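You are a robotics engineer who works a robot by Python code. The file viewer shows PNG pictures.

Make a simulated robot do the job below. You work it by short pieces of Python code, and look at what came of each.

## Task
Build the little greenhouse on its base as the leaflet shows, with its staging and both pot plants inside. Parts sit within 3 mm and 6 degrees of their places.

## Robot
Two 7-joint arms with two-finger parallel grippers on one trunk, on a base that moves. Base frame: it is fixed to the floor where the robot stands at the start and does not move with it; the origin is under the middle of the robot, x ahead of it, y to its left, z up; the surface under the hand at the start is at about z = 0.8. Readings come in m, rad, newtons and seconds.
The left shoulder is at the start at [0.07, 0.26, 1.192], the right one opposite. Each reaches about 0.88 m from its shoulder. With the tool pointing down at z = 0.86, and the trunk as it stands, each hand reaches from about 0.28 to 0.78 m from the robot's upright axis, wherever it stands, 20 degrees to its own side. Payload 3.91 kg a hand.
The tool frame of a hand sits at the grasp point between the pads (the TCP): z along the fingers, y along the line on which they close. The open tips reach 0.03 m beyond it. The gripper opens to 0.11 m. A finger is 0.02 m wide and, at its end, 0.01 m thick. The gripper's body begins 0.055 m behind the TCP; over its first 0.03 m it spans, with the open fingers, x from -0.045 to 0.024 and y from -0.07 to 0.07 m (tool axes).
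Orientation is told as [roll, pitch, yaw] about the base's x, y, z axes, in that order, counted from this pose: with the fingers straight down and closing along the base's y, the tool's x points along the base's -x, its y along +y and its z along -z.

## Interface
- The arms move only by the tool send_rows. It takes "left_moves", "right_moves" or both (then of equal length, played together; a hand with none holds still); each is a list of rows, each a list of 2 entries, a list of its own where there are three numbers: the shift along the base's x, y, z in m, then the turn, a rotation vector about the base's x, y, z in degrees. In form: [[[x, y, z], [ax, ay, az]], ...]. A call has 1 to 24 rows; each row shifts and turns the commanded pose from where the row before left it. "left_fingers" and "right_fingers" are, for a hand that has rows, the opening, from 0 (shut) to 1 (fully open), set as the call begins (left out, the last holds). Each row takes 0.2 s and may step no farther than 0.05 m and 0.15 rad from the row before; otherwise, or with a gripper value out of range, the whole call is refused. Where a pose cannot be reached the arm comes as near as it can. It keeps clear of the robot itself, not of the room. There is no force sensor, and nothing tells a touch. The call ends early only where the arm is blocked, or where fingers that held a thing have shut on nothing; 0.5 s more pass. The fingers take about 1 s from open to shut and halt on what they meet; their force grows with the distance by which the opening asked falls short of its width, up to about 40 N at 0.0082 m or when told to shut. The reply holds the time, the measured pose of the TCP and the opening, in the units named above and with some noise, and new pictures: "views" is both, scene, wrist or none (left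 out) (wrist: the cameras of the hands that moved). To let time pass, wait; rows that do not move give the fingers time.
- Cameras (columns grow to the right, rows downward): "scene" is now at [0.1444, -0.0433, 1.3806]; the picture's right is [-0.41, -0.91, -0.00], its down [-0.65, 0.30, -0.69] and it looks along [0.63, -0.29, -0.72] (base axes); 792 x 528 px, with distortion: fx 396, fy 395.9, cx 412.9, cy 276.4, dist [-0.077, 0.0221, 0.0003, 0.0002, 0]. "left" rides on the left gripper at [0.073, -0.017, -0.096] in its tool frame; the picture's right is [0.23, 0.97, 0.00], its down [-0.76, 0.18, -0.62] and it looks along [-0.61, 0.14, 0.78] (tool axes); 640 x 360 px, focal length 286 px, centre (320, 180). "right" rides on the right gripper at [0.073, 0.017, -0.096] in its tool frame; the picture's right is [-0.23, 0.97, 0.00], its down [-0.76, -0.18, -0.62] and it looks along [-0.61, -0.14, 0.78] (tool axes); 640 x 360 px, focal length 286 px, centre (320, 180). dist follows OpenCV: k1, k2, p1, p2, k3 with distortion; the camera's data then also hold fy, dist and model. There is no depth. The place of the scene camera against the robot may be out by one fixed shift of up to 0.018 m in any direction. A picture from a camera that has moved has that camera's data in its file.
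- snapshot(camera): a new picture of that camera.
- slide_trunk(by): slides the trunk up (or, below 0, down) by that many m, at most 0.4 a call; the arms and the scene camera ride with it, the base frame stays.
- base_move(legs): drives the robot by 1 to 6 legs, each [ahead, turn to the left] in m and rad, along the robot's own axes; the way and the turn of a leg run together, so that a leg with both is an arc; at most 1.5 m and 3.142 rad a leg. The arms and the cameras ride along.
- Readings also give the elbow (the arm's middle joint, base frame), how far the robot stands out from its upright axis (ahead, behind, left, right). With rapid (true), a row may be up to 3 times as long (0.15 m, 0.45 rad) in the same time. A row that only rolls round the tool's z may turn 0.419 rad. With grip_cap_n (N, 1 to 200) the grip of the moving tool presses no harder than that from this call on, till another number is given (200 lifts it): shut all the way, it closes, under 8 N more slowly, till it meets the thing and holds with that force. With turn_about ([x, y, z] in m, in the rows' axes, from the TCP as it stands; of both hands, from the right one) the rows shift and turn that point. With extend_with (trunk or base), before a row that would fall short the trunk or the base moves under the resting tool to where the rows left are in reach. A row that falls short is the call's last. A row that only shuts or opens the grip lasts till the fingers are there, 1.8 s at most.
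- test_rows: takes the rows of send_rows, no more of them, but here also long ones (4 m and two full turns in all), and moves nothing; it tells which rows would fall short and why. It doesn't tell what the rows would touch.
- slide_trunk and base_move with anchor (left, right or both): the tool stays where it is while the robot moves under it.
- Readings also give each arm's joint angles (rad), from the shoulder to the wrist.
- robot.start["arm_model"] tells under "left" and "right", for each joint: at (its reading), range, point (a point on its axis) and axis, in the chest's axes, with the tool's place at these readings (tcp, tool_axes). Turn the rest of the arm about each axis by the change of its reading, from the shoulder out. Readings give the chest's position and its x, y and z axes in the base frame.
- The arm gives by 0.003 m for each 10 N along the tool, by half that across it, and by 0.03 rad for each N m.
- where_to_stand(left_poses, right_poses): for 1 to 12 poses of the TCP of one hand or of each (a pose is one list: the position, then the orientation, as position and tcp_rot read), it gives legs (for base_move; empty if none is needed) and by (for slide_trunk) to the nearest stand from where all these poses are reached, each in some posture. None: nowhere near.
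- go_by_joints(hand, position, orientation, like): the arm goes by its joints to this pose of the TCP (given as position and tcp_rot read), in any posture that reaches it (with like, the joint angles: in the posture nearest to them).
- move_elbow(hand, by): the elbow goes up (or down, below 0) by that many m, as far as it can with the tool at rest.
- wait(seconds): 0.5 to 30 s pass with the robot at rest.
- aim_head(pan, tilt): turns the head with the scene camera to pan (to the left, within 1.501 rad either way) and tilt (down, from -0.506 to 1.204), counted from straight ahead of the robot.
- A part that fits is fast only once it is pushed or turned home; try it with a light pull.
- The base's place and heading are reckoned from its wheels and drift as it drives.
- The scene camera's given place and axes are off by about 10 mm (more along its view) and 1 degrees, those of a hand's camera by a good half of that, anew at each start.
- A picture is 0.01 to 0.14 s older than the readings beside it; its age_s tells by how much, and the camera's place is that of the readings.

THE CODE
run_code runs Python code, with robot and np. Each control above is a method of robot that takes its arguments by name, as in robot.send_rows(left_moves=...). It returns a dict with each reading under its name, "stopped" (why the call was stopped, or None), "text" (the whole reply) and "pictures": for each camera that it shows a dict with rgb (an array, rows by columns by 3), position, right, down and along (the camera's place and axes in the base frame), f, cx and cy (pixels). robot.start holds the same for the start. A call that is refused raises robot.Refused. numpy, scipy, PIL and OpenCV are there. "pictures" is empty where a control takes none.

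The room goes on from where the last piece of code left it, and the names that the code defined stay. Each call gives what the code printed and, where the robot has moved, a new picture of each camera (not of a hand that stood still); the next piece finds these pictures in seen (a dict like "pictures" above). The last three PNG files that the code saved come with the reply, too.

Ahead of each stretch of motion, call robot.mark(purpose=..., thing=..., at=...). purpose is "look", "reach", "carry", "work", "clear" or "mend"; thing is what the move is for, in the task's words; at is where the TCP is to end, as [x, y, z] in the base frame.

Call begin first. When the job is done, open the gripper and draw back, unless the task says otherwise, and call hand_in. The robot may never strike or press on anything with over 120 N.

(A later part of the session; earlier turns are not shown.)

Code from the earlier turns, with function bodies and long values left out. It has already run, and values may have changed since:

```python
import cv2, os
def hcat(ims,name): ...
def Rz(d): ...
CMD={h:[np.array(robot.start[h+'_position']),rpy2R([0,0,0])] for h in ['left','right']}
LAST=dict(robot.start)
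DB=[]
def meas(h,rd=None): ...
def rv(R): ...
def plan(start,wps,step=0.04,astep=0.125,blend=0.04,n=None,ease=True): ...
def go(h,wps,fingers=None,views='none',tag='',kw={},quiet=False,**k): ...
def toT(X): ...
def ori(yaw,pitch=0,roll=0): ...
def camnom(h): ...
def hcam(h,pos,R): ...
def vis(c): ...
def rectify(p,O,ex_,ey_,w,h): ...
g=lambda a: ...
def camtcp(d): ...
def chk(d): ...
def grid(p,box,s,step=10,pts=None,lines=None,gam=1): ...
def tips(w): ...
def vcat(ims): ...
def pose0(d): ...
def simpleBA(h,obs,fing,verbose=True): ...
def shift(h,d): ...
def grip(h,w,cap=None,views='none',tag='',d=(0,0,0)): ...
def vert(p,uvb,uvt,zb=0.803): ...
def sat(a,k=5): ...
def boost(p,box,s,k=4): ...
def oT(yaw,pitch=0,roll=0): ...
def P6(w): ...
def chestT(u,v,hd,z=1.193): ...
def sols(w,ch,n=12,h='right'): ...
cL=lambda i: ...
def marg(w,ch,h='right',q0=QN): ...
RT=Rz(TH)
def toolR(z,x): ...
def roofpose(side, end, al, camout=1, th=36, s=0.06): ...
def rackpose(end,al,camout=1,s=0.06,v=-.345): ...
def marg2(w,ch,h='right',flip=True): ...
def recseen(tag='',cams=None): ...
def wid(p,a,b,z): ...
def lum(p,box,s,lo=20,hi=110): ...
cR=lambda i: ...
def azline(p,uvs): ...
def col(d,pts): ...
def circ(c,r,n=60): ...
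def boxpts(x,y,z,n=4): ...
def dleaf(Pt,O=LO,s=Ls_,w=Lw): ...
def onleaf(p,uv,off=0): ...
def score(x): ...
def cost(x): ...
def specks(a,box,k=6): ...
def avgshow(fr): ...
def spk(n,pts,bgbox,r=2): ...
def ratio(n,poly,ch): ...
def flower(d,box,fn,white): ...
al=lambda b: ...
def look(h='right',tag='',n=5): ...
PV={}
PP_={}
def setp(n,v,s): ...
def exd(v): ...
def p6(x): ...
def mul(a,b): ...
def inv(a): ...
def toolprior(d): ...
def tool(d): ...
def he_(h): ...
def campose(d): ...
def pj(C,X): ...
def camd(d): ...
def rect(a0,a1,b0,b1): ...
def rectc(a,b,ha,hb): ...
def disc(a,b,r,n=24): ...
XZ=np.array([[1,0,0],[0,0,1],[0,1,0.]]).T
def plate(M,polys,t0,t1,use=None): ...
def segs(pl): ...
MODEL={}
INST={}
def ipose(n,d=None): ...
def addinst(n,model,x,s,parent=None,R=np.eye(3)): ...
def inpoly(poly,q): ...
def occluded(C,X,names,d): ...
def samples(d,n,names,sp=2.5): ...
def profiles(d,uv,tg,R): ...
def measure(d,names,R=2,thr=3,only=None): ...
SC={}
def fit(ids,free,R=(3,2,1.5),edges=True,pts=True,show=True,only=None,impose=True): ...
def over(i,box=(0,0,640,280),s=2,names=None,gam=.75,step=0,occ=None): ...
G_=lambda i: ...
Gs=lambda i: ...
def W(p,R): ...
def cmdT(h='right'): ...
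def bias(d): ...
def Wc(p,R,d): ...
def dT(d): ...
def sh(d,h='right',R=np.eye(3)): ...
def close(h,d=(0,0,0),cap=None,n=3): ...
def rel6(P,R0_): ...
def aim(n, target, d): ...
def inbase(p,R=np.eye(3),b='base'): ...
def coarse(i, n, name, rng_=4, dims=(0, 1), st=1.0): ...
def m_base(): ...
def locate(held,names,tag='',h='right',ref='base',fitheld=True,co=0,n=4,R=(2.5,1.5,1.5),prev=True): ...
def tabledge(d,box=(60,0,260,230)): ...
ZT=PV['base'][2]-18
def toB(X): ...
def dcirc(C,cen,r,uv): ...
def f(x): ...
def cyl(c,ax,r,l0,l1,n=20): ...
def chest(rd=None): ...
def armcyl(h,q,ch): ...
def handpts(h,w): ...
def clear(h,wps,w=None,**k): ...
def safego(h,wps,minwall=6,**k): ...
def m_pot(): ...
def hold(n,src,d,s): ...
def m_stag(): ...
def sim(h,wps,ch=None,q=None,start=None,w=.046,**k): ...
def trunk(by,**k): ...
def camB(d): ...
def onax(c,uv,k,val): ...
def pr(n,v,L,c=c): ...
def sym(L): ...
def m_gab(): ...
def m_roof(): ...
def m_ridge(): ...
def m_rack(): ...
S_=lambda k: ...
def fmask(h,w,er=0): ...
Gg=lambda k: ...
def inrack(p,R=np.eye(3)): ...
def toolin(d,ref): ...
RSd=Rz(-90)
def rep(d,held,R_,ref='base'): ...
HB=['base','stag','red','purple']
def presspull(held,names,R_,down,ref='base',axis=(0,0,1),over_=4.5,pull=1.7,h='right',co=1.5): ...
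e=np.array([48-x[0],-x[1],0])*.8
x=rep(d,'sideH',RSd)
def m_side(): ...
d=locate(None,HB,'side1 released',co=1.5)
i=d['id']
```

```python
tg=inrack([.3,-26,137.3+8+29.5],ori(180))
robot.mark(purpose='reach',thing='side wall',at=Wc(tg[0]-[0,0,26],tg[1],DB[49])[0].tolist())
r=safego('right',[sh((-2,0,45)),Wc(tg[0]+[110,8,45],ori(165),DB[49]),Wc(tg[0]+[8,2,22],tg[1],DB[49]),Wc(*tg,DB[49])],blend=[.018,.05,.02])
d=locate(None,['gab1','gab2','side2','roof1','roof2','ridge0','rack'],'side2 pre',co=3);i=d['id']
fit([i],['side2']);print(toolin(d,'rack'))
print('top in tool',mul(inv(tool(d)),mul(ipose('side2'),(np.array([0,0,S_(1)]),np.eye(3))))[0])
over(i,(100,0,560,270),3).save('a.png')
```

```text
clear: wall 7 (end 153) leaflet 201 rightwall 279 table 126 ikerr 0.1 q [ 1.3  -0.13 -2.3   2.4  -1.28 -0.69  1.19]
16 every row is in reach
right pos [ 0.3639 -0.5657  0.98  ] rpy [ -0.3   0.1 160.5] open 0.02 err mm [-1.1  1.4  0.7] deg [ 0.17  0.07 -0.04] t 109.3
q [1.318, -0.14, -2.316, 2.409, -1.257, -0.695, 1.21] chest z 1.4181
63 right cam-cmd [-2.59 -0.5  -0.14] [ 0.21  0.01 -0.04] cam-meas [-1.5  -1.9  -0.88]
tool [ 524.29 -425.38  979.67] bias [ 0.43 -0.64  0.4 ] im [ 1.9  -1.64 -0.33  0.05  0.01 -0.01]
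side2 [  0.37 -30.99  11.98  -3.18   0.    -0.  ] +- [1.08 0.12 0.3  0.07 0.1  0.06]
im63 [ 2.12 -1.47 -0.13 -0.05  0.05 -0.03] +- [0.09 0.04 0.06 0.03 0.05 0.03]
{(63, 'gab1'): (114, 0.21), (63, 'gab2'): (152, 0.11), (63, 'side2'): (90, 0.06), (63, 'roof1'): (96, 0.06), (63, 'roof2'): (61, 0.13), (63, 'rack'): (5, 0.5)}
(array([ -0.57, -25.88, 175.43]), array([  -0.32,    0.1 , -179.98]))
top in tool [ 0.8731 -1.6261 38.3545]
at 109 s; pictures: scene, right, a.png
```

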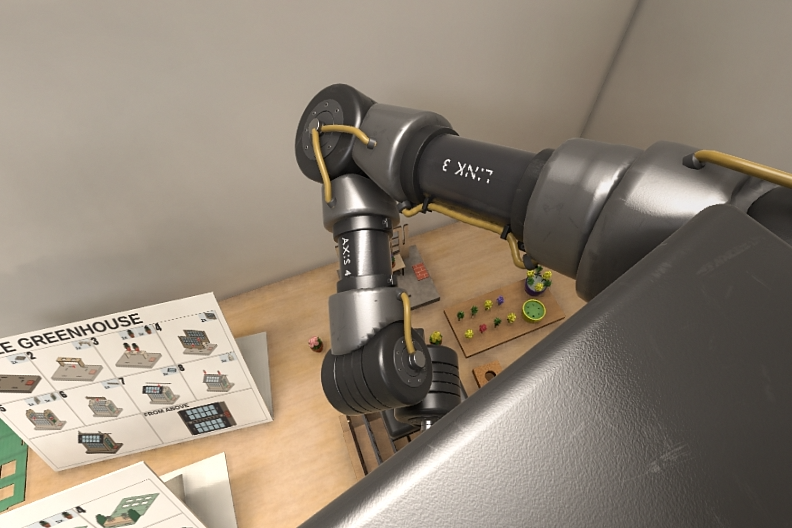

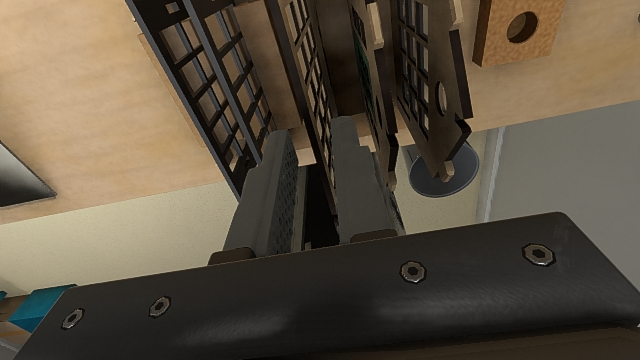

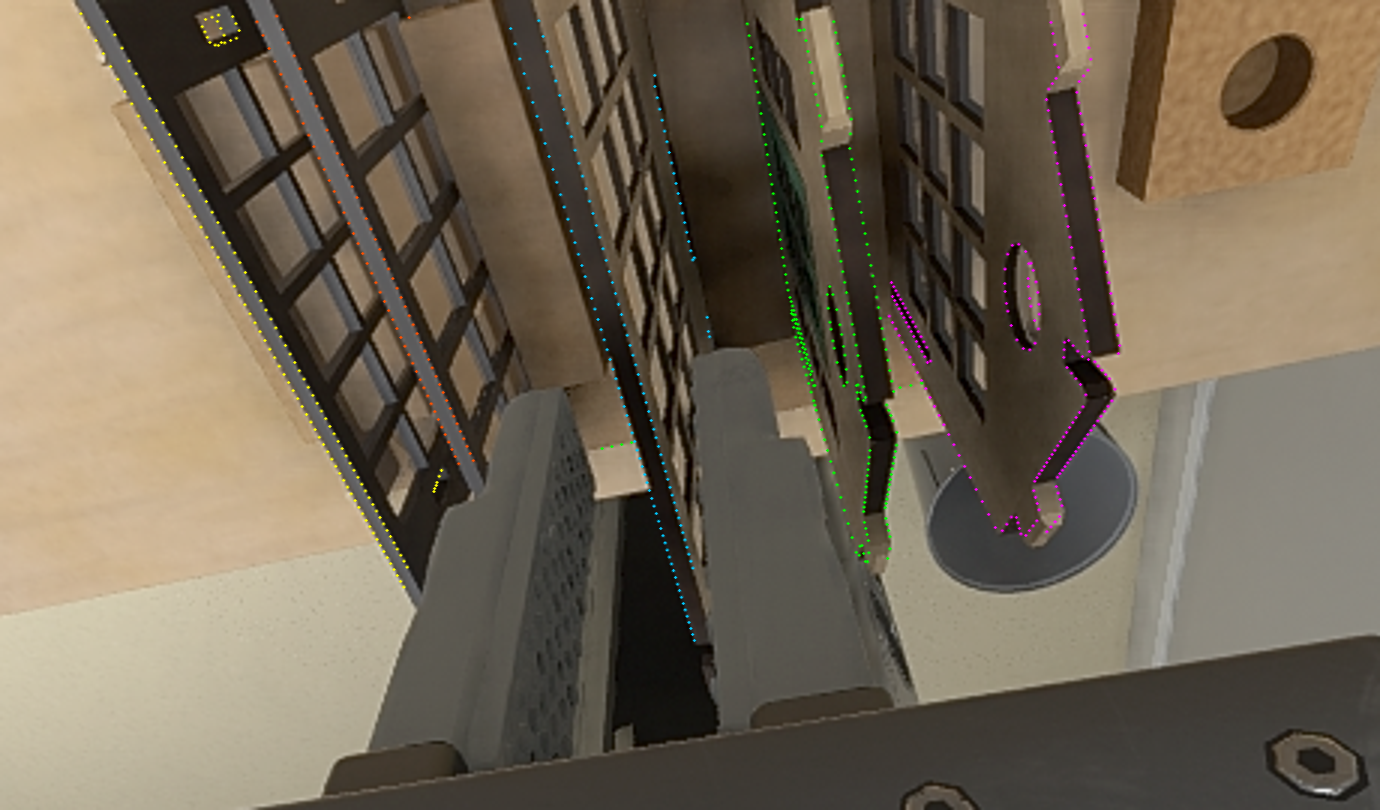

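```python
r=go('right',[sh((.8,0,-12)),sh((.8,-5,-27))],step=.01,blend=.004)
close('right',cap=40)
d=locate(None,['gab1','gab2','roof1','roof2','ridge0','rack'],'side2 grip',co=2);i=d['id'];print(toolin(d,'rack'))
RH=np.diag([1.,-1,-1]);x=rel6(mul(inv(tool(d)),inrack([.3,-31.1,12])),RH);print(x);x[[1,3,5]]=[-.15,.09,.07]
addinst('sideH2','side',x,[.7,.4,.4,.15,.1,.2],'tool',RH);SC[i]+=['sideH2'];fit([i],['sideH2'])
def shiftpx(a,b,box):
    f=lambda d:cv2.cvtColor(d['rgb'],cv2.COLOR_RGB2GRAY).astype(np.float32)
    A=cv2.resize(f(a)[box[1]:box[3],box[0]:box[2]],None,fx=8,fy=8,interpolation=cv2.INTER_CUBIC);B=cv2.resize(f(b)[box[1]-8:box[3]+8,box[0]-4:box[2]+4],None,fx=8,fy=8,interpolation=cv2.INTER_CUBIC)
    m=cv2.matchTemplate(B,A,cv2.TM_CCOEFF_NORMED);_,v,_,l=cv2.minMaxLoc(m);return l[0]/8-4,l[1]/8-8,round(v,2)
print('window shift px vs wall 1',shiftpx(DB[51],d,(280,8,304,45)),shiftpx(DB[51],d,(290,45,315,100)))
assert 0.001<LAST['right_opening']<0.005
w=aim('sideH2',inbase([-48,0,12+5],RSd),DB[58])
robot.mark(purpose='carry',thing='side wall',at=aim('sideH2',inbase([-48,0,0],RSd),DB[58])[0].tolist())
wp=[sh((3,1,28)),sh((125,12,100)),(w[0]+dT([-25,0,45]),w[1]),(w[0]+dT([0,0,15]),w[1]),w]
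def sweep(held,wps,obst,h='right',**k):
    # least distance between the held part's outline and other parts' outlines along a path
    from scipy.spatial import cKDTree
    def cloud(n):
        o=[]
        for P in MODEL[INST[n][0]]():
            p0=P['polys'][0];g=np.stack(np.meshgrid(*[np.arange(p0[:,k].min(),p0[:,k].max(),4) for k in(0,1)]),-1).reshape(-1,2);g=g[inpoly(p0,g)]
            e=np.vstack([np.linspace(a,b,int(np.linalg.norm(b-a)/3)+2) for a,b in zip(p0,np.roll(p0,-1,0))]);g=np.vstack([g,e])
            o+=[np.c_[g,np.full(len(g),t)]@P['M'].T for t in P['t']]
        return np.vstack(o)
    rows,P=plan(CMD[h],wps,n=80,ease=False,**k);Hh=handpts(h,LAST[h+'_opening'])*1000
    if held:I=p6(PV[held]);Hh=np.vstack([Hh,cloud(held)@(I[1]@INST[held][2]).T+I[0]])
    for n in obst:
        I=ipose(n);t=cKDTree(cloud(n)@I[1].T+I[0]);ds=np.array([t.query(Hh@(RT.T@R).T+toT(p_)*1000,distance_upper_bound=99)[0].min() for p_,R in P]);ds=np.minimum(ds,99);print(n,'min %.0f at %d%%'%(ds.min(),ds.argmin()*100/80),ds[::8].round().astype(int))
addinst('yellow','pot',[680,-527,ZT,0,0,0],1);addinst('pink','pot',[764.5,-296,ZT,0,0,0],1)
sweep('sideH2',wp,['gab1','roof2','yellow','pink','stag','red','purple','sideF','base'],blend=[.012,.05,.03,.01])
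```

```text
right pos [ 0.3638 -0.5717  0.9538] rpy [ -0.3   0.1 160.5] open 0.02 err mm [-0.4  0.4  1.5] deg [ 0.11  0.09 -0.04] t 110.4
right pos [ 0.3639 -0.5715  0.9538] rpy [ -0.3   0.1 160.5] open 0.0028 err mm [-0.3  0.6  1.5] deg [ 0.11  0.09 -0.04] t 110.9
64 right cam-cmd [ 0.58 -2.3   0.12] [0.08 0.07 0.03] cam-meas [ 0.87 -2.91 -1.42]
tool [ 526.05 -430.85  954.65] bias [ 1.4  -1.11  2.38] im [ 1.86 -1.6   0.85 -0.02  0.08 -0.04]
(array([  1.11, -31.48, 150.21]), array([  -0.25,    0.07, -179.96]))
[ -0.9864   0.2278 138.2139  -0.2535  -0.0711   0.0383]
sideH2 [ -1.24   0.12 138.26  -0.    -0.06  -0.  ] +- [0.32 0.1  0.38 0.05 0.09 0.1 ]
im64 [ 1.86 -1.6   0.85 -0.02  0.08 -0.04] +- [0.06 0.02 0.04 0.02 0.04 0.02]
{(64, 'gab1'): (137, 0.19), (64, 'gab2'): (175, 0.13), (64, 'roof1'): (132, 0.06), (64, 'roof2'): (94, 0.11), (64, 'rack'): (6, 0.1), (64, 'sideH2'): (60, 0.09)}
window shift px vs wall 1 (0.875, 0.625, 0.93) (0.75, 0.25, 0.94)
gab1 min 13 at 0% [13 29 40 50 66 85 99 99 99 99 99]
roof2 min 28 at 41% [55 51 45 36 28 37 59 88 99 99 99]
yellow min 70 at 65% [99 94 95 88 80 74 70 70 72 79 99]
pink min 87 at 87% [99 99 99 99 99 99 99 99 91 88 93]
stag min 49 at 98% [99 99 99 99 99 95 88 83 80 74 49]
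red min 54 at 98% [99 99 99 99 99 98 99 99 99 85 54]
purple min 54 at 100% [99 99 99 99 99 92 86 86 88 81 54]
sideF min 81 at 100% [99 99 99 99 99 99 99 99 99 99 81]
base min 5 at 100% [99 99 99 93 87 77 69 62 56 48  5]
at 111 s; pictures: scene, right
```

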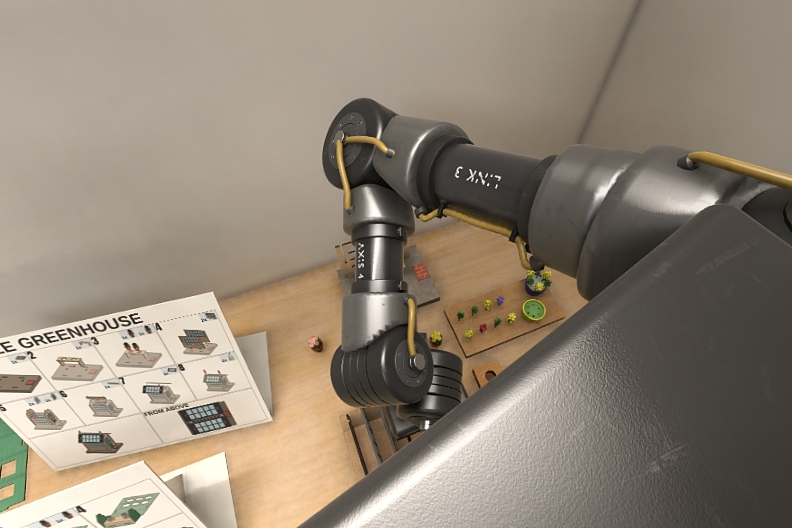

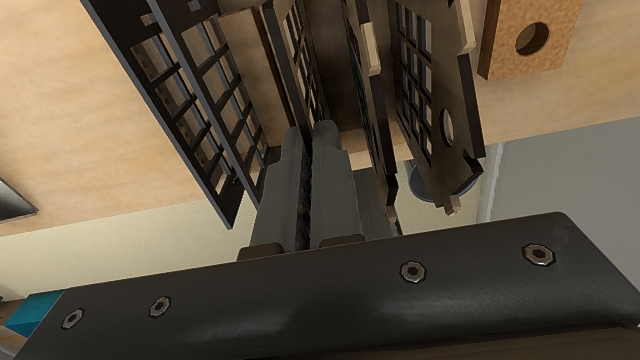

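```python
wp=[sh((3,1,28)),sh((125,12,85)),(w[0]+dT([-20,0,30]),w[1]),(w[0]+dT([0,0,12]),w[1]),w]
sweep('sideH2',wp,['gab1','roof2','yellow'],blend=[.012,.05,.03,.01])
PP_['sideH2']=(PV['sideH2'].copy(),np.array([.3,.3,.3,.1,.05,.2]))
r=safego('right',wp,blend=[.012,.05,.03,.01],step=.035)
HB=['base','stag','red','purple','sideF']
d=locate('sideH2',HB,'side2 pre-place',co=4);x=rep(d,'sideH2',RSd)
over(d['id'],(0,0,460,220),3).save('a.png')
hcat([over(d['id'],(255,0,335,50),9,gam=.6),over(d['id'],(305,80,355,130),9,gam=.6)],'b.png')
```

```text
gab1 min 13 at 0% [13 27 40 51 67 86 99 99 99 99 99]
roof2 min 25 at 40% [55 51 44 32 25 37 60 89 99 99 99]
yellow min 67 at 61% [99 93 92 82 75 69 67 69 73 80 99]
clear: wall 89 (end 89) leaflet 214 rightwall 265 table 120 ikerr 0.0 q [ 1.47  0.5  -2.11  1.8  -1.01 -0.22  1.53]
18 every row is in reach
right pos [ 0.6091 -0.7024  0.9754] rpy [-0.2  0.1 70.5] open 0.0027 err mm [-0.6 -2.6 -0.1] deg [ 0.01 -0.02  0.34] t 115.2
q [1.475, 0.497, -2.115, 1.801, -1.009, -0.216, 1.517] chest z 1.418
65 right cam-cmd [ 1.91 -1.84 -1.1 ] [ 0.08 -0.17  0.34] cam-meas [ 2.48  0.73 -0.99]
tool [ 799.88 -474.79  975.57] bias [ 2.13 -0.39  0.06] im [ 1.87  2.22  0.17 -0.11  0.02  0.1 ]
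held [ -1.21  -0.12 138.37   0.09  -0.07   0.05] in base [-46.3   -0.99  16.78   0.34  -0.05 -89.62]
-> sideH2 in base [-46.3   -0.99  16.78  -0.05  -0.34   0.38]
at 115 s; pictures: scene, right, a.png, b.png
```

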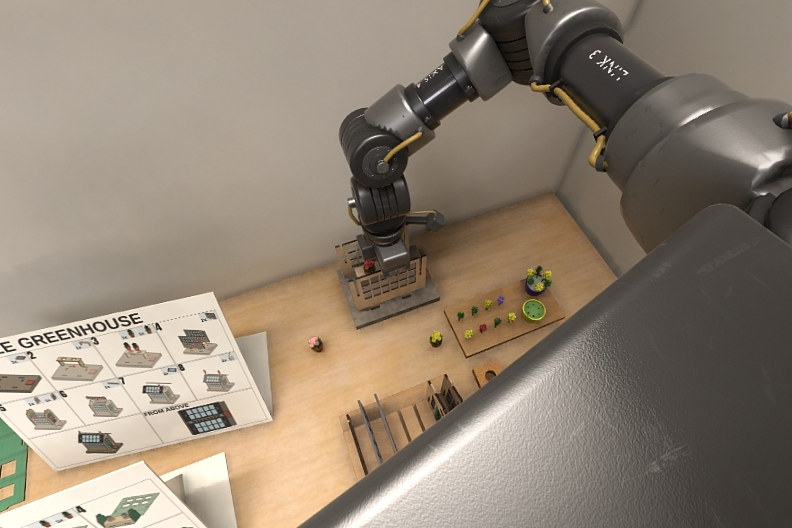

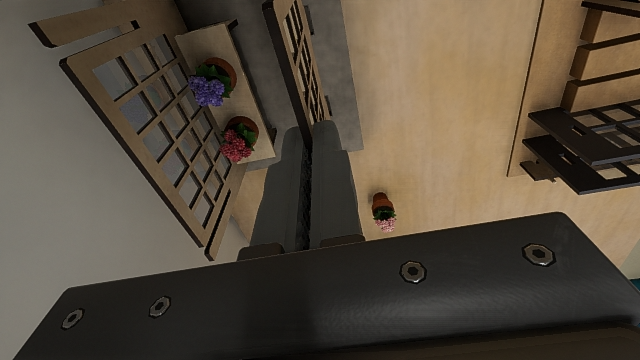

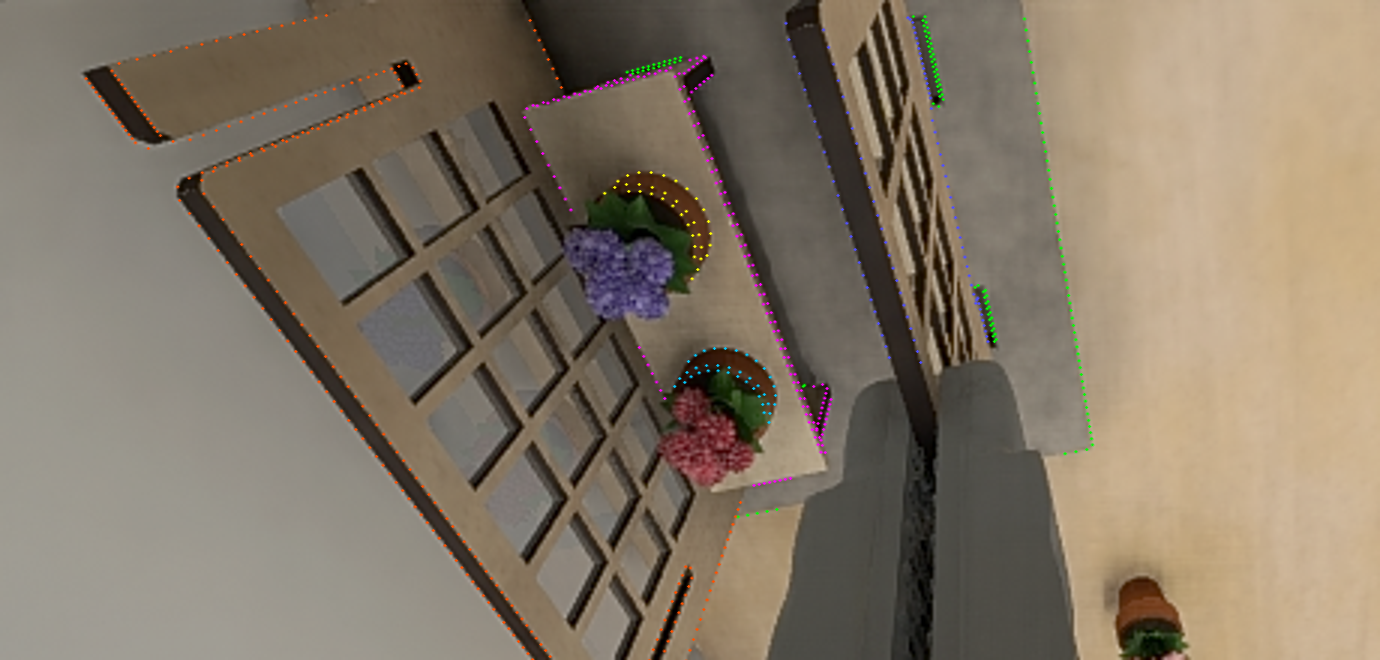

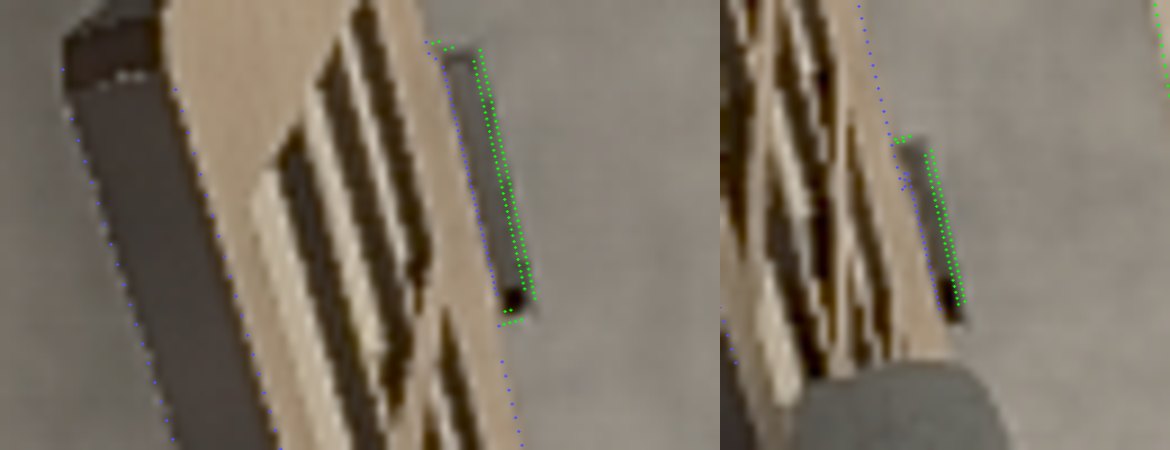

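```python
fit([62,65],['sideF','gside','sideH2'])
def approach(held,names,p,R_,d,tol=.6,tries=2,h='right',fitheld=False,ref='base'):
    for k in range(tries):
        go(h,[aim(held,inbase(p,R_,ref),d)],step=.004,quiet=True)
        d=locate(held,names,'mouth',h,ref,co=2,fitheld=fitheld);x=rep(d,held,R_,ref)
        if np.abs(x[:2]-p[:2]).max()<tol:break
    return d,x
d,x=approach('sideH2',HB,np.array([-48,0,13.3]),RSd,DB[65],tol=1.0)
def insert(held,names,p,R_,x,zto,h='right',gain=.8,step=.003,ref='base'):
    e=np.r_[np.array(p[:2])-x[:2],0]*gain;e=ipose(ref)[1]@e;Rq=Rz(-x[5]*gain)
    go(h,[sh(e+[0,0,-.7],h,Rq),sh(e+[0,0,zto-x[2]],h,Rq)],step=step,blend=.0005,quiet=True)
    d=locate(held,names,'part',h,ref,co=1.5,fitheld=False);return d,rep(d,held,R_,ref)
robot.mark(purpose='work',thing='side wall',at=sh((0,0,-13))[0].tolist())
d,x=insert('sideH2',HB,[-48,0],RSd,x,7);b0=bias(d)[0]
assert x[2]<9
go('right',[sh((0,0,-x[2]-6))],step=.004)
d=locate('sideH2',HB,'side2 press',co=1.5,fitheld=False,prev=False);x=rep(d,'sideH2',RSd);print('overtravel',bias(d)[0]-b0)
```

```text
sideF [47.83 -0.11  0.01  0.02 -0.25  0.  ] +- [0.09 0.11 0.1  0.05 0.07 0.05]
gside [ 77.57 125.27  65.59   2.22  60.21  11.97   0.94] +- [0.11 0.21 0.1  0.06 0.32 0.3  0.1 ]
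sideH2 [ -1.36  -0.12 138.35   0.09  -0.06   0.06] +- [0.25 0.08 0.29 0.04 0.05 0.1 ]
im62 [ 1.04 -0.49  0.78 -0.07 -0.07  0.11] +- [0.12 0.15 0.2  0.07 0.06 0.05]
im65 [ 1.54  1.89  0.32 -0.02 -0.09  0.15] +- [0.2  0.18 0.18 0.06 0.07 0.06]
{(62, 'base'): (94, 0.13), (62, 'stag'): (44, 0.09), (62, 'red'): (27, 0.29), (62, 'purple'): (16, 0.44), (62, 'sideF'): (81, 0.09), (65, 'base'): (44, 0.1), (65, 'stag'): (36, 0.11), (65, 'red'): (25, 0.15), (65, 'purple'): (32, 0.26), (65, 'sideF'): (199, 0.16), (65, 'sideH2'): (60, 0.11)}
66 right cam-cmd [-0.13 -2.54 -0.19] [ 0.25 -0.09  0.28] cam-meas [-0.85 -1.41 -0.92]
tool [ 799.07 -473.96  972.41] bias [ 1.86 -0.6   0.55] im [ 0.82  0.25 -0.19 -0.03 -0.13  0.08]
held [ -1.36  -0.12 138.35   0.09  -0.06   0.06] in base [-48.09   0.52  13.64  -0.06   0.16 -90.1 ]
-> sideH2 in base [-48.09   0.52  13.64   0.16   0.06  -0.1 ]
67 right cam-cmd [ 0.01 -0.9   0.15] [ 0.07 -0.35  0.36] cam-meas [ 0.31 -0.29 -2.33]
tool [ 797.96 -473.78  966.24] bias [ 0.69 -0.    1.01] im [ 0.8   0.67 -1.46 -0.02 -0.    0.06]
held [ -1.36  -0.12 138.35   0.09  -0.06   0.06] in base [-48.6    0.58   7.47   0.19   0.13 -90.07]
-> sideH2 in base [-48.6    0.58   7.47   0.13  -0.19  -0.07]
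right pos [ 0.6093 -0.7004  0.9588] rpy [-0.1  0.1 70. ] open 0.0027 err mm [-0.1 -1.3  7. ] deg [-0.01 -0.3   0.22] t 118.1
68 right cam-cmd [-0.18 -0.61  5.89] [ 0.04 -0.35  0.26] cam-meas [-0.07  0.7  -1.16]
tool [ 798.35 -473.72  958.41] bias [1.08 0.06 6.65] im [ 0.78  1.34 -0.39  0.02 -0.03  0.12]
held [ -1.36  -0.12 138.35   0.09  -0.06   0.06] in base [-48.28   0.59  -0.36   0.16   0.1  -90.06]
-> sideH2 in base [-48.28   0.59  -0.36   0.1   -0.16  -0.06]
overtravel [0.3889 0.0635 5.6399]
at 118 s; pictures: scene, right
```

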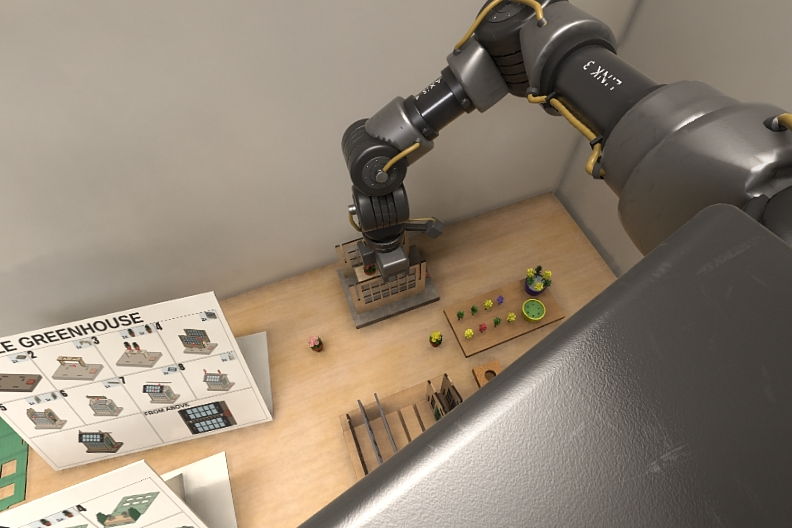

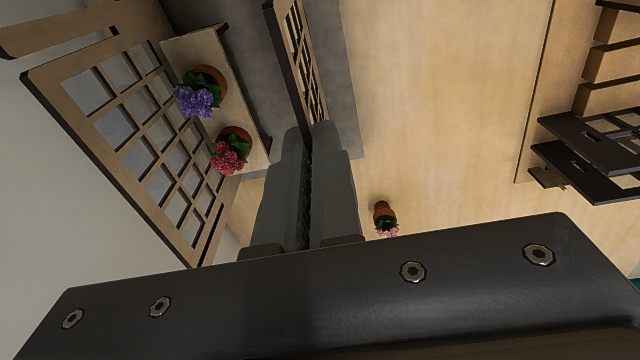

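```python
def pulltest(held,names,R_,d,free,pull=1.2,h='right',axis=(0,0,1),ref='base'):
    ax=np.array(axis,float);x0=tool(d)[0]@ax
    go(h,[sh(ax*(bias(d)[0]@ax-free+pull),h)],step=.004,quiet=True)
    d=locate(held,names,'pull',h,ref,co=1.5,fitheld=False,prev=False);m=tool(d)[0]@ax-x0;print('moved under pull %.2f'%m);return d,m
def release(names,d,w=.02,h='right'):
    p0=tool(d)[0];grip(h,w);d=locate(None,names,'released',h,co=1.5);print('hand sprang',(tool(d)[0]-p0).round(2));return d
d,m=pulltest('sideH2',HB,RSd,d,.75)
assert m<.5
robot.mark(purpose='clear',thing='side wall',at=sh((0,0,35))[0].tolist())
d=release(HB,d);i=d['id']
addinst('sideN','side',[-48,0,0,0,0,0],[.15,.2,.1,.05,1,.15],'base',RSd);SC[i]+=['sideN'];fit([62,65,i],['sideN','sideF','gside'])
over(i,(0,0,460,270),3).save('a.png')
# plan the gables
for n,v in[('gab1',-62.45),('gab2',-93.4)]:
  for pit in[12,20,28]:
    R_=ori(180,pit);tg=inrack(np.array([0,v,140])-29.5*R_[:,2],R_)
    R2=ori(0,pit);t2=inbase(np.array([0,-65.5 if n=='gab1' else 65.5,140])-29.5*R2[:,2],R2)
    a,q=sim('right',[sh((0,0,50)),W(tg[0]+[100,0,50],tg[1]),W(tg[0]+[0,0,30],tg[1]),W(*tg)],w=.02)
    b,q2=sim('right',[W(tg[0]+[10,0,25],tg[1]),W(tg[0]+[130,0,100],tg[1]),W(t2[0]+[-80,0,145],ori(60,pit)),W(t2[0]+[0,0,140],t2[1]),W(*t2)],q=q,start=W(*tg),w=.004)
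    print(n,pit,a,q,b,q2)
```

```text
69 right cam-cmd [-0.12 -1.29  0.43] [ 0.33 -0.25  0.31] cam-meas [ 1.59 -0.88 -0.71]
tool [ 798.14 -474.56  958.9 ] bias [ 0.87 -0.78  0.04] im [ 2.36  0.14 -1.1  -0.04 -0.09  0.13]
held [ -1.36  -0.12 138.35   0.09  -0.06   0.06] in base [-48.56   0.3    0.14   0.13   0.33 -90.05]
moved under pull 0.49
right pos [ 0.6083 -0.7004  0.9595] rpy [ 0.1  0.2 69.9] open 0.0196 err mm [-1.1 -1.3  0.6] deg [-0.06 -0.1   0.1 ] t 119.5
70 right cam-cmd [-1.28 -1.03 -1.72] [-0.23 -0.07  0.2 ] cam-meas [-0.18  0.28 -2.36]
tool [ 797.62 -473.95  958.87] bias [ 0.35 -0.17  0.01] im [ 0.99  1.42 -0.63 -0.02 -0.05  0.19]
hand sprang [-0.52  0.61 -0.03]
sideN [-48.1    0.04  -0.02  -0.    -0.05  -0.05] +- [0.1  0.18 0.1  0.05 0.08 0.06]
sideF [47.84 -0.14  0.04  0.02 -0.22 -0.02] +- [0.08 0.08 0.09 0.04 0.06 0.05]
gside [ 77.62 125.25  65.66   2.22  60.23  11.97   0.99] +- [0.09 0.12 0.08 0.03 0.22 0.29 0.09]
im62 [ 1.11 -0.49  0.79 -0.08 -0.04  0.1 ] +- [0.11 0.15 0.2  0.07 0.05 0.05]
im65 [ 1.52  1.8   0.41 -0.01 -0.09  0.15] +- [0.18 0.15 0.13 0.06 0.07 0.05]
im70 [ 0.97  1.33 -0.55  0.   -0.06  0.19] +- [0.17 0.14 0.12 0.06 0.07 0.05]
{(62, 'base'): (94, 0.13), (62, 'stag'): (44, 0.1), (62, 'red'): (27, 0.29), (62, 'purple'): (16, 0.45), (62, 'sideF'): (81, 0.09), (65, 'base'): (44, 0.11), (65, 'stag'): (36, 0.1), (65, 'red'): (25, 0.15), (65, 'purple'): (32, 0.26), (65, 'sideF'): (198, 0.16), (65, 'sideH2'): (60, 0.11), (70, 'base'): (32, 0.13), (70, 'stag'): (45, 0.13), (70, 'red'): (33, 0.19), (70, 'purple'): (31, 0.26), (70, 'sideF'): (184, 0.17), (70, 'sideN'): (99, 0.13)}
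gab1 12 [ 87.94 257.95   0.09  -0.04] [ 1.3   0.23 -2.24  2.37 -1.05 -0.54  0.69] [ 79.18 143.39   0.01  -7.52] [ 1.2   0.75 -1.62  1.84 -1.28 -0.54  2.86]
gab1 20 [ 87.94 249.07   0.17  -0.02] [ 1.31  0.33 -2.21  2.3  -0.95 -0.35  0.49] [ 97.24 107.65   0.01 -16.46] [ 1.08  0.77 -1.51  1.93 -1.33 -0.76  2.89]
gab1 28 [ 87.94 240.01   0.27  -0.01] [ 1.31  0.39 -2.2   2.2  -0.89 -0.16  0.34] [ 97.66  75.68   0.01 -29.51] [ 1.    0.77 -1.47  1.99 -1.33 -0.97  2.91]
gab2 12 [ 87.94 245.22   0.05  -0.05] [ 1.29  0.32 -2.26  2.42 -1.05 -0.59  0.63] [ 64.17 232.05   0.01 -28.56] [ 1.16  0.41 -1.5   1.63 -1.46 -0.58  2.99]
gab2 20 [ 87.94 233.51   0.13  -0.02] [ 1.3   0.42 -2.23  2.34 -0.95 -0.39  0.42] [ 83.17 195.57   0.01 -39.5 ] [ 1.08  0.43 -1.45  1.7  -1.46 -0.78  2.99]
gab2 28 [ 87.94 225.07   0.23  -0.01] [ 1.31  0.47 -2.22  2.24 -0.89 -0.18  0.28] [100.76 162.69   0.01 -47.36] [ 1.    0.44 -1.4   1.77 -1.46 -1.    2.99]
at 120 s; pictures: scene, right, a.png
```

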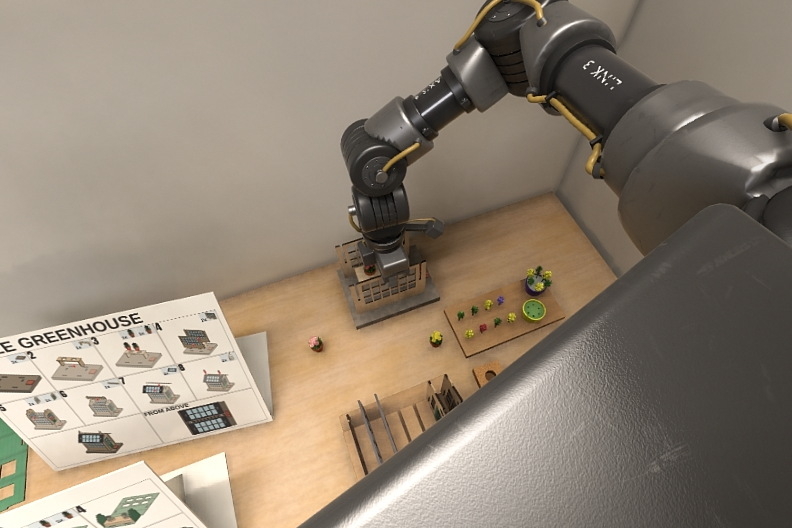

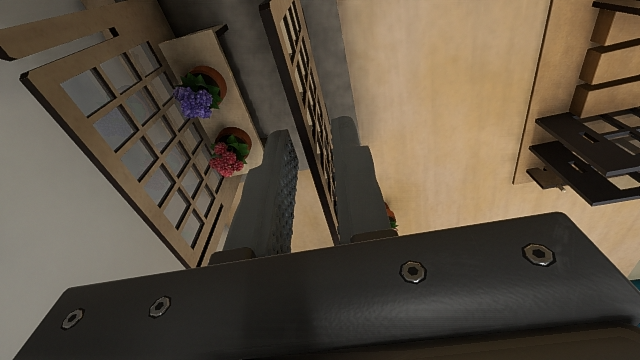

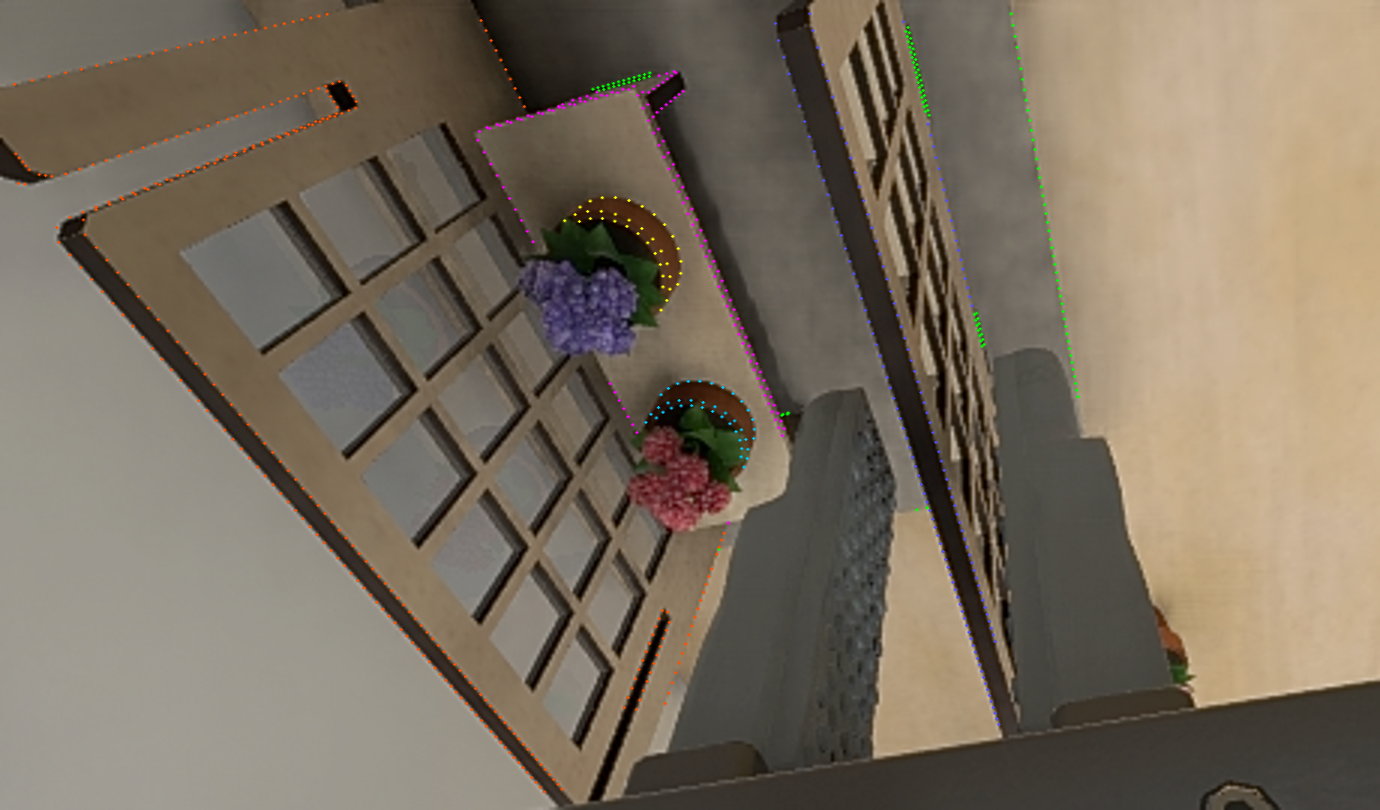

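```python
robot.mark(purpose='work',thing='side wall',at=sh((0,0,1.3))[0].tolist())
close('right',cap=40)
d0=locate('sideH2',HB,'regrip',co=1.5,fitheld=False)
go('right',[sh((0,0,1.4))])
d=locate('sideH2',HB,'pull',co=1.5,fitheld=False,prev=False);print('moved',tool(d)[0]-tool(d0)[0])
```

```text
right pos [ 0.6086 -0.7005  0.9595] rpy [ 0.   0.2 69.9] open 0.0028 err mm [-0.8 -1.4  0.6] deg [-0.1 -0.2  0.1] t 120.7
71 right cam-cmd [-0.93 -1.1  -1.7 ] [-0.27 -0.16  0.19] cam-meas [-0.13  0.31 -2.34]
tool [ 797.91 -474.06  959.06] bias [ 0.64 -0.28  0.2 ] im [ 0.96  1.31 -0.44  0.   -0.05  0.19]
held [ -1.36  -0.12 138.35   0.09  -0.06   0.06] in base [-48.82  -0.38   0.28   0.12  -0.16 -90.08]
right pos [ 0.6087 -0.6995  0.9603] rpy [ 0.1  0.2 69.9] open 0.0028 err mm [-0.7 -0.4  0. ] deg [-0.06 -0.1   0.1 ] t 121.2
72 right cam-cmd [ 1.31 -1.12 -1.07] [-0.19 -0.22  0.25] cam-meas [ 2.02 -0.71 -1.11]
tool [ 798.21 -473.96  960.77] bias [ 0.94 -0.18  0.51] im [ 1.48  0.43  0.47 -0.04 -0.06  0.16]
held [ -1.36  -0.12 138.35   0.09  -0.06   0.06] in base [-48.59  -0.26   2.     0.09  -0.16 -90.08]
moved [0.3038 0.0989 1.7123]
at 121 s; pictures: scene, right
```

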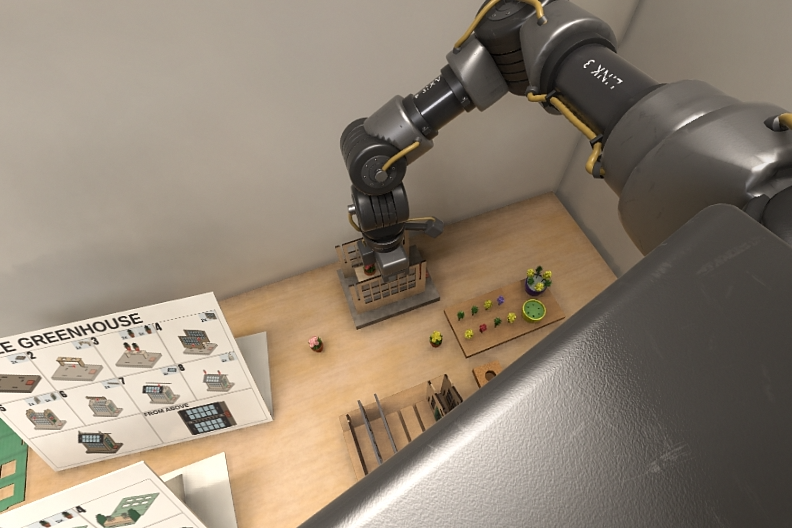

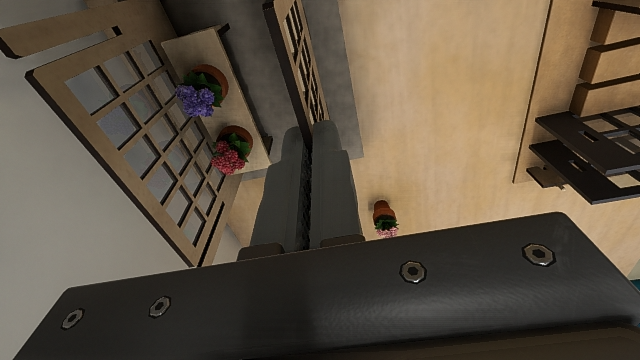

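```python
print('slip px',shiftpx(DB[71],DB[72],(290,45,315,100)),shiftpx(DB[66],DB[68],(290,45,315,100)),shiftpx(DB[66],DB[72],(290,45,315,100)),shiftpx(DB[66],DB[72],(280,8,304,45)))
setp('sideH2',PV['sideH2'],[.5,.5,.3,.2,.2,.2]);fit([72],['sideH2']);rep(DB[72],'sideH2',RSd)
go('right',[sh((0,0,12.5))],step=.005)
d=locate('sideH2',HB,'side2 up',co=1.5);x=rep(d,'sideH2',RSd);b0=bias(d)[0]
d,x=insert('sideH2',HB,[-48,0],RSd,x,7);b0=(b0+bias(d)[0])/2
assert x[2]<9
go('right',[sh((0,0,-x[2]-8.5))],step=.003)
d=locate('sideH2',HB,'side2 press',co=1.5,fitheld=False,prev=False);x=rep(d,'sideH2',RSd);print('overtravel',bias(d)[0]-b0)
```

```text
slip px (0.125, -0.125, 0.98) (0.0, 0.0, 0.99) (0.0, 0.125, 0.97) (0.0, 0.25, 0.98)
sideH2 [ -1.45  -0.38 138.44   0.24  -0.07   0.12] +- [0.38 0.11 0.29 0.06 0.17 0.12]
im72 [ 1.48  0.43  0.48 -0.05 -0.06  0.16] +- [0.12 0.1  0.06 0.04 0.05 0.04]
{(72, 'base'): (61, 0.17), (72, 'stag'): (53, 0.17), (72, 'red'): (31, 0.19), (72, 'purple'): (35, 0.24), (72, 'sideF'): (202, 0.16), (72, 'sideH2'): (45, 0.1)}
-> sideH2 in base [-48.34  -0.18   1.92  -0.15  -0.24  -0.14]
right pos [ 0.6092 -0.6994  0.9738] rpy [ 0.1  0.2 69.9] open 0.0028 err mm [-0.2 -0.3  1. ] deg [-0.06 -0.1   0.1 ] t 122.5
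73 right cam-cmd [ 0.05 -1.35 -0.49] [-0.12 -0.07  0.18] cam-meas [ 0.25 -1.04 -1.53]
tool [ 798.29 -474.04  973.56] bias [ 1.02 -0.27  0.8 ] im [ 1.12  0.09 -0.24 -0.08 -0.06  0.16]
held [ -1.66  -0.24 138.44   0.18  -0.02   0.1 ] in base [-48.57  -0.13  14.7    0.1   -0.23 -90.16]
-> sideH2 in base [-48.57  -0.13  14.7   -0.23  -0.1   -0.16]
74 right cam-cmd [ 0.8  -2.09 -0.42] [-0.06 -0.08  0.05] cam-meas [ 0.67 -1.24 -1.66]
tool [ 798.55 -474.23  966.52] bias [ 0.82 -0.54  1.46] im [ 0.43  0.22  0.22 -0.04 -0.11  0.19]
held [ -1.66  -0.24 138.44   0.18  -0.02   0.1 ] in base [-48.23  -0.06   7.65   0.14  -0.13 -90.12]
-> sideH2 in base [-48.23  -0.06   7.65  -0.13  -0.14  -0.12]
right pos [ 0.6102 -0.6998  0.9591] rpy [-0.1  0.3 70. ] open 0.0028 err mm [ 0.3 -0.7 10.2] deg [-0.23 -0.22  0.03] t 125.5
75 right cam-cmd [ 0.61 -0.79  8.5 ] [-0.13 -0.29  0.08] cam-meas [ 0.28 -0.14 -1.7 ]
tool [ 798.77 -473.86  959.  ] bias [ 1.04 -0.17 10.09] im [ 0.53  0.35 -0.1  -0.01 -0.05  0.18]
held [ -1.66  -0.24 138.44   0.18  -0.02   0.1 ] in base [-47.68   0.19   0.14   0.28  -0.19 -90.09]
-> sideH2 in base [-47.68   0.19   0.14  -0.19  -0.28  -0.09]
overtravel [0.1196 0.2385 8.964 ]
at 126 s; pictures: scene
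```

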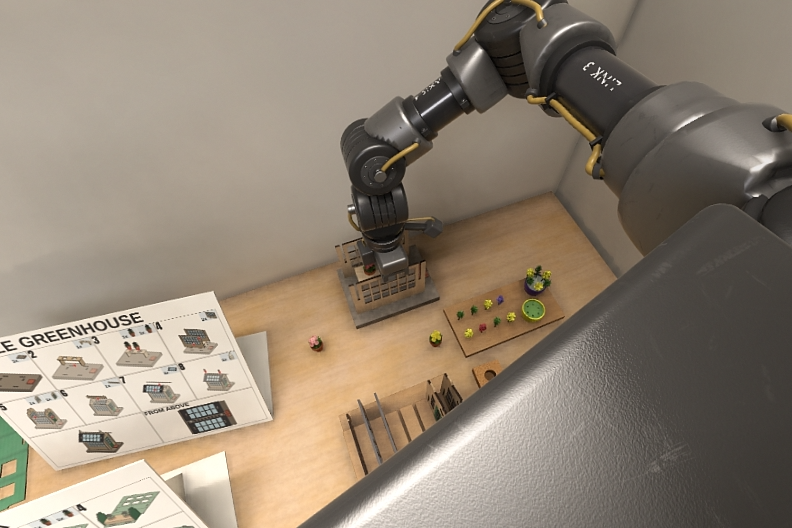

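```python
def relmove(a,b):
    # hand motion between two close pictures, starting the fit of b from the pose of a
    pa,Ra=tool(a);p,R=toolprior(b);k='im%d'%b['id'];setp(k,np.r_[pa-p,np.degrees(rv(Ra@R.T))],[2,2,2,.4,.4,.4]);SC[b['id']]=SC[a['id']];fit([b['id']],[],R=(3,2,1.5,1.5),show=False);return (tool(b)[0]-pa).round(2)
dP=d
go('right',[sh((0,0,9.0))],step=.003,quiet=True);d=look(tag='ease');print(relmove(dP,d),bias(d)[0],meas('right')[0])
go('right',[sh((0,0,1.2))],step=.0006,quiet=True);d=look(tag='pull');print(relmove(dP,d),bias(d)[0],meas('right')[0])
print('earlier:',relmove(DB[68],DB[69]),relmove(DB[69],DB[71]),relmove(DB[71],DB[72]),relmove(DB[68],DB[75]),relmove(DB[60],DB[61]))
```

```text
76 right cam-cmd [ 0.68 -1.12  1.39] [-0.15 -0.04  0.09] cam-meas [ 1.65 -0.27 -0.5 ]
[0.28 0.1  0.77] [ 1.3198 -0.0662  1.8606] [ 0.6089 -0.7     0.9598]
77 right cam-cmd [ 0.71 -1.31  0.31] [-0.14 -0.05  0.07] cam-meas [ 1.68 -0.26 -0.48]
[ 0.27 -0.02  0.95] [ 1.3121 -0.1825  0.8449] [ 0.6089 -0.7002  0.9599]
earlier: [-0.23 -0.95  0.56] [-0.15  0.5   0.06] [0.27 0.15 1.73] [ 0.45 -0.21  0.57] [0.32 0.13 0.04]
at 127 s; pictures: scene
```

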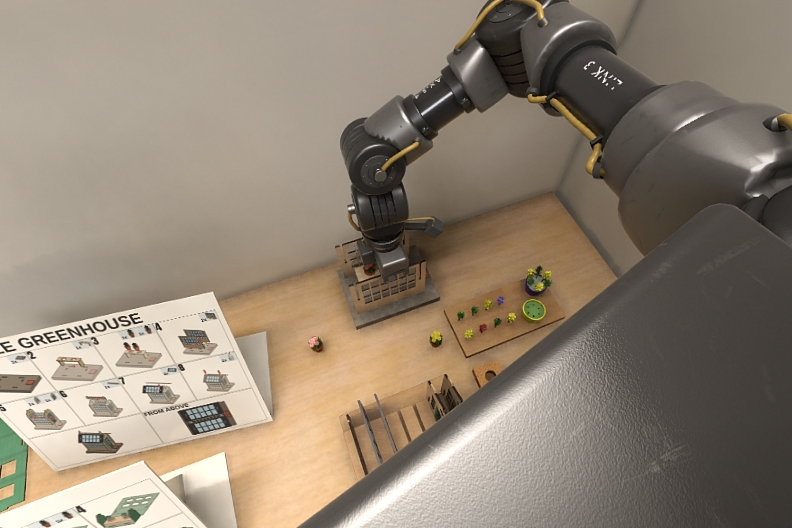

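```python
d1=d
go('right',[sh((0,0,.9))],step=.0005,quiet=True);d=look(tag='pull');print(relmove(d1,d),bias(d)[0],meas('right')[0])
print('slip',shiftpx(DB[73],d,(290,45,315,100)),shiftpx(DB[73],DB[75],(290,45,315,100)))
```

```text
78 right cam-cmd [ 1.12 -1.03  0.46] [ 0.07 -0.07  0.1 ] cam-meas [ 1.79  0.42 -0.43]
[-0.02 -0.57  1.75] [ 1.2883 -0.7538  1.6936] [ 0.6092 -0.7006  0.9609]
slip (0.0, -0.25, 0.98) (0.125, -0.375, 0.96)
at 128 s; pictures: scene
```

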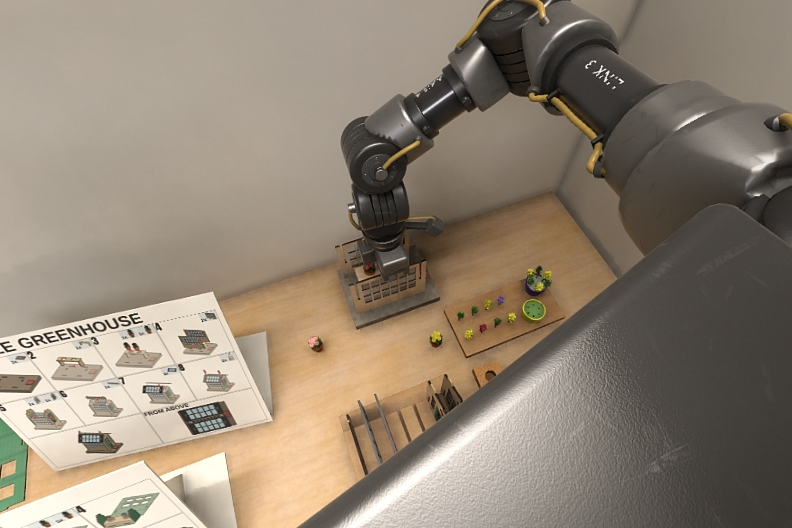

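```python
go('right',[sh((0,0,11.5))],step=.005,quiet=True)
d=locate('sideH2',HB,'side2 up',co=1.5,fitheld=False);x=rep(d,'sideH2',RSd);b0=bias(d)[0]
d,x=insert('sideH2',HB,[-48,0],RSd,x,7);b0=(b0+bias(d)[0])/2
assert x[2]<9
go('right',[sh((0,0,-x[2]-7.5))],step=.003,quiet=True)
dP=locate('sideH2',HB,'side2 press',co=1.5,fitheld=False,prev=False);x=rep(dP,'sideH2',RSd);ov=(bias(dP)[0]-b0)[2];print('overtravel',ov)
go('right',[sh((0,0,ov-2))],step=.003,quiet=True);d1=look(tag='ease');print(relmove(dP,d1),bias(d1)[0],meas('right')[0])
go('right',[sh((0,0,2.6))],step=.001,quiet=True);d2=look(tag='pull');print(relmove(dP,d2),bias(d2)[0],meas('right')[0])
```

```text
79 right cam-cmd [ 1.85 -1.46 -1.73] [-0.06 -0.14  0.1 ] cam-meas [ 1.22 -0.01 -2.42]
tool [ 799.63 -473.93  971.74] bias [ 1.9  -0.25  0.23] im [ 0.85  0.94 -0.46 -0.05  0.02  0.13]
held [ -1.66  -0.24 138.44   0.18  -0.02   0.1 ] in base [-47.32   0.17  12.87   0.07  -0.17 -90.13]
-> sideH2 in base [-47.32   0.17  12.87  -0.17  -0.07  -0.13]
80 right cam-cmd [ 0.17 -0.82  0.75] [-0.19 -0.07 -0.  ] cam-meas [-1.11 -1.41 -0.81]
tool [ 799.04 -473.47  966.88] bias [1.86 0.34 1.24] im [ 0.82 -0.63 -0.32 -0.05 -0.01  0.11]
held [ -1.66  -0.24 138.44   0.18  -0.02   0.1 ] in base [-47.87   0.47   8.01   0.09  -0.23 -90.15]
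-> sideH2 in base [-47.87   0.47   8.01  -0.23  -0.09  -0.15]
81 right cam-cmd [ 1.48 -2.15  7.74] [-0.15 -0.26 -0.  ] cam-meas [ 1.1  -1.85 -0.94]
tool [ 798.6  -473.93  959.03] bias [ 1.42 -0.11  8.9 ] im [ 0.96  0.05  0.23 -0.05 -0.02  0.17]
held [ -1.66  -0.24 138.44   0.18  -0.02   0.1 ] in base [-47.94   0.12   0.16   0.24  -0.18 -90.09]
-> sideH2 in base [-47.94   0.12   0.16  -0.18  -0.24  -0.09]
overtravel 8.168681684106275
82 right cam-cmd [ 1.6  -2.2   1.57] [-0.12 -0.21  0.01] cam-meas [ 1.11 -1.9  -0.94]
[ 0.27 -0.03  0.02] [ 1.6827 -0.1411  2.7544] [ 0.6098 -0.6994  0.9588]
83 right cam-cmd [ 0.92 -0.37 -0.28] [-0.15 -0.32 -0.03] cam-meas [ 1.03 -0.37 -0.19]
[-0.53  0.14  0.06] [0.8891 0.0251 0.1962] [ 0.6092 -0.6991  0.9588]
at 134 s; pictures: scene
```

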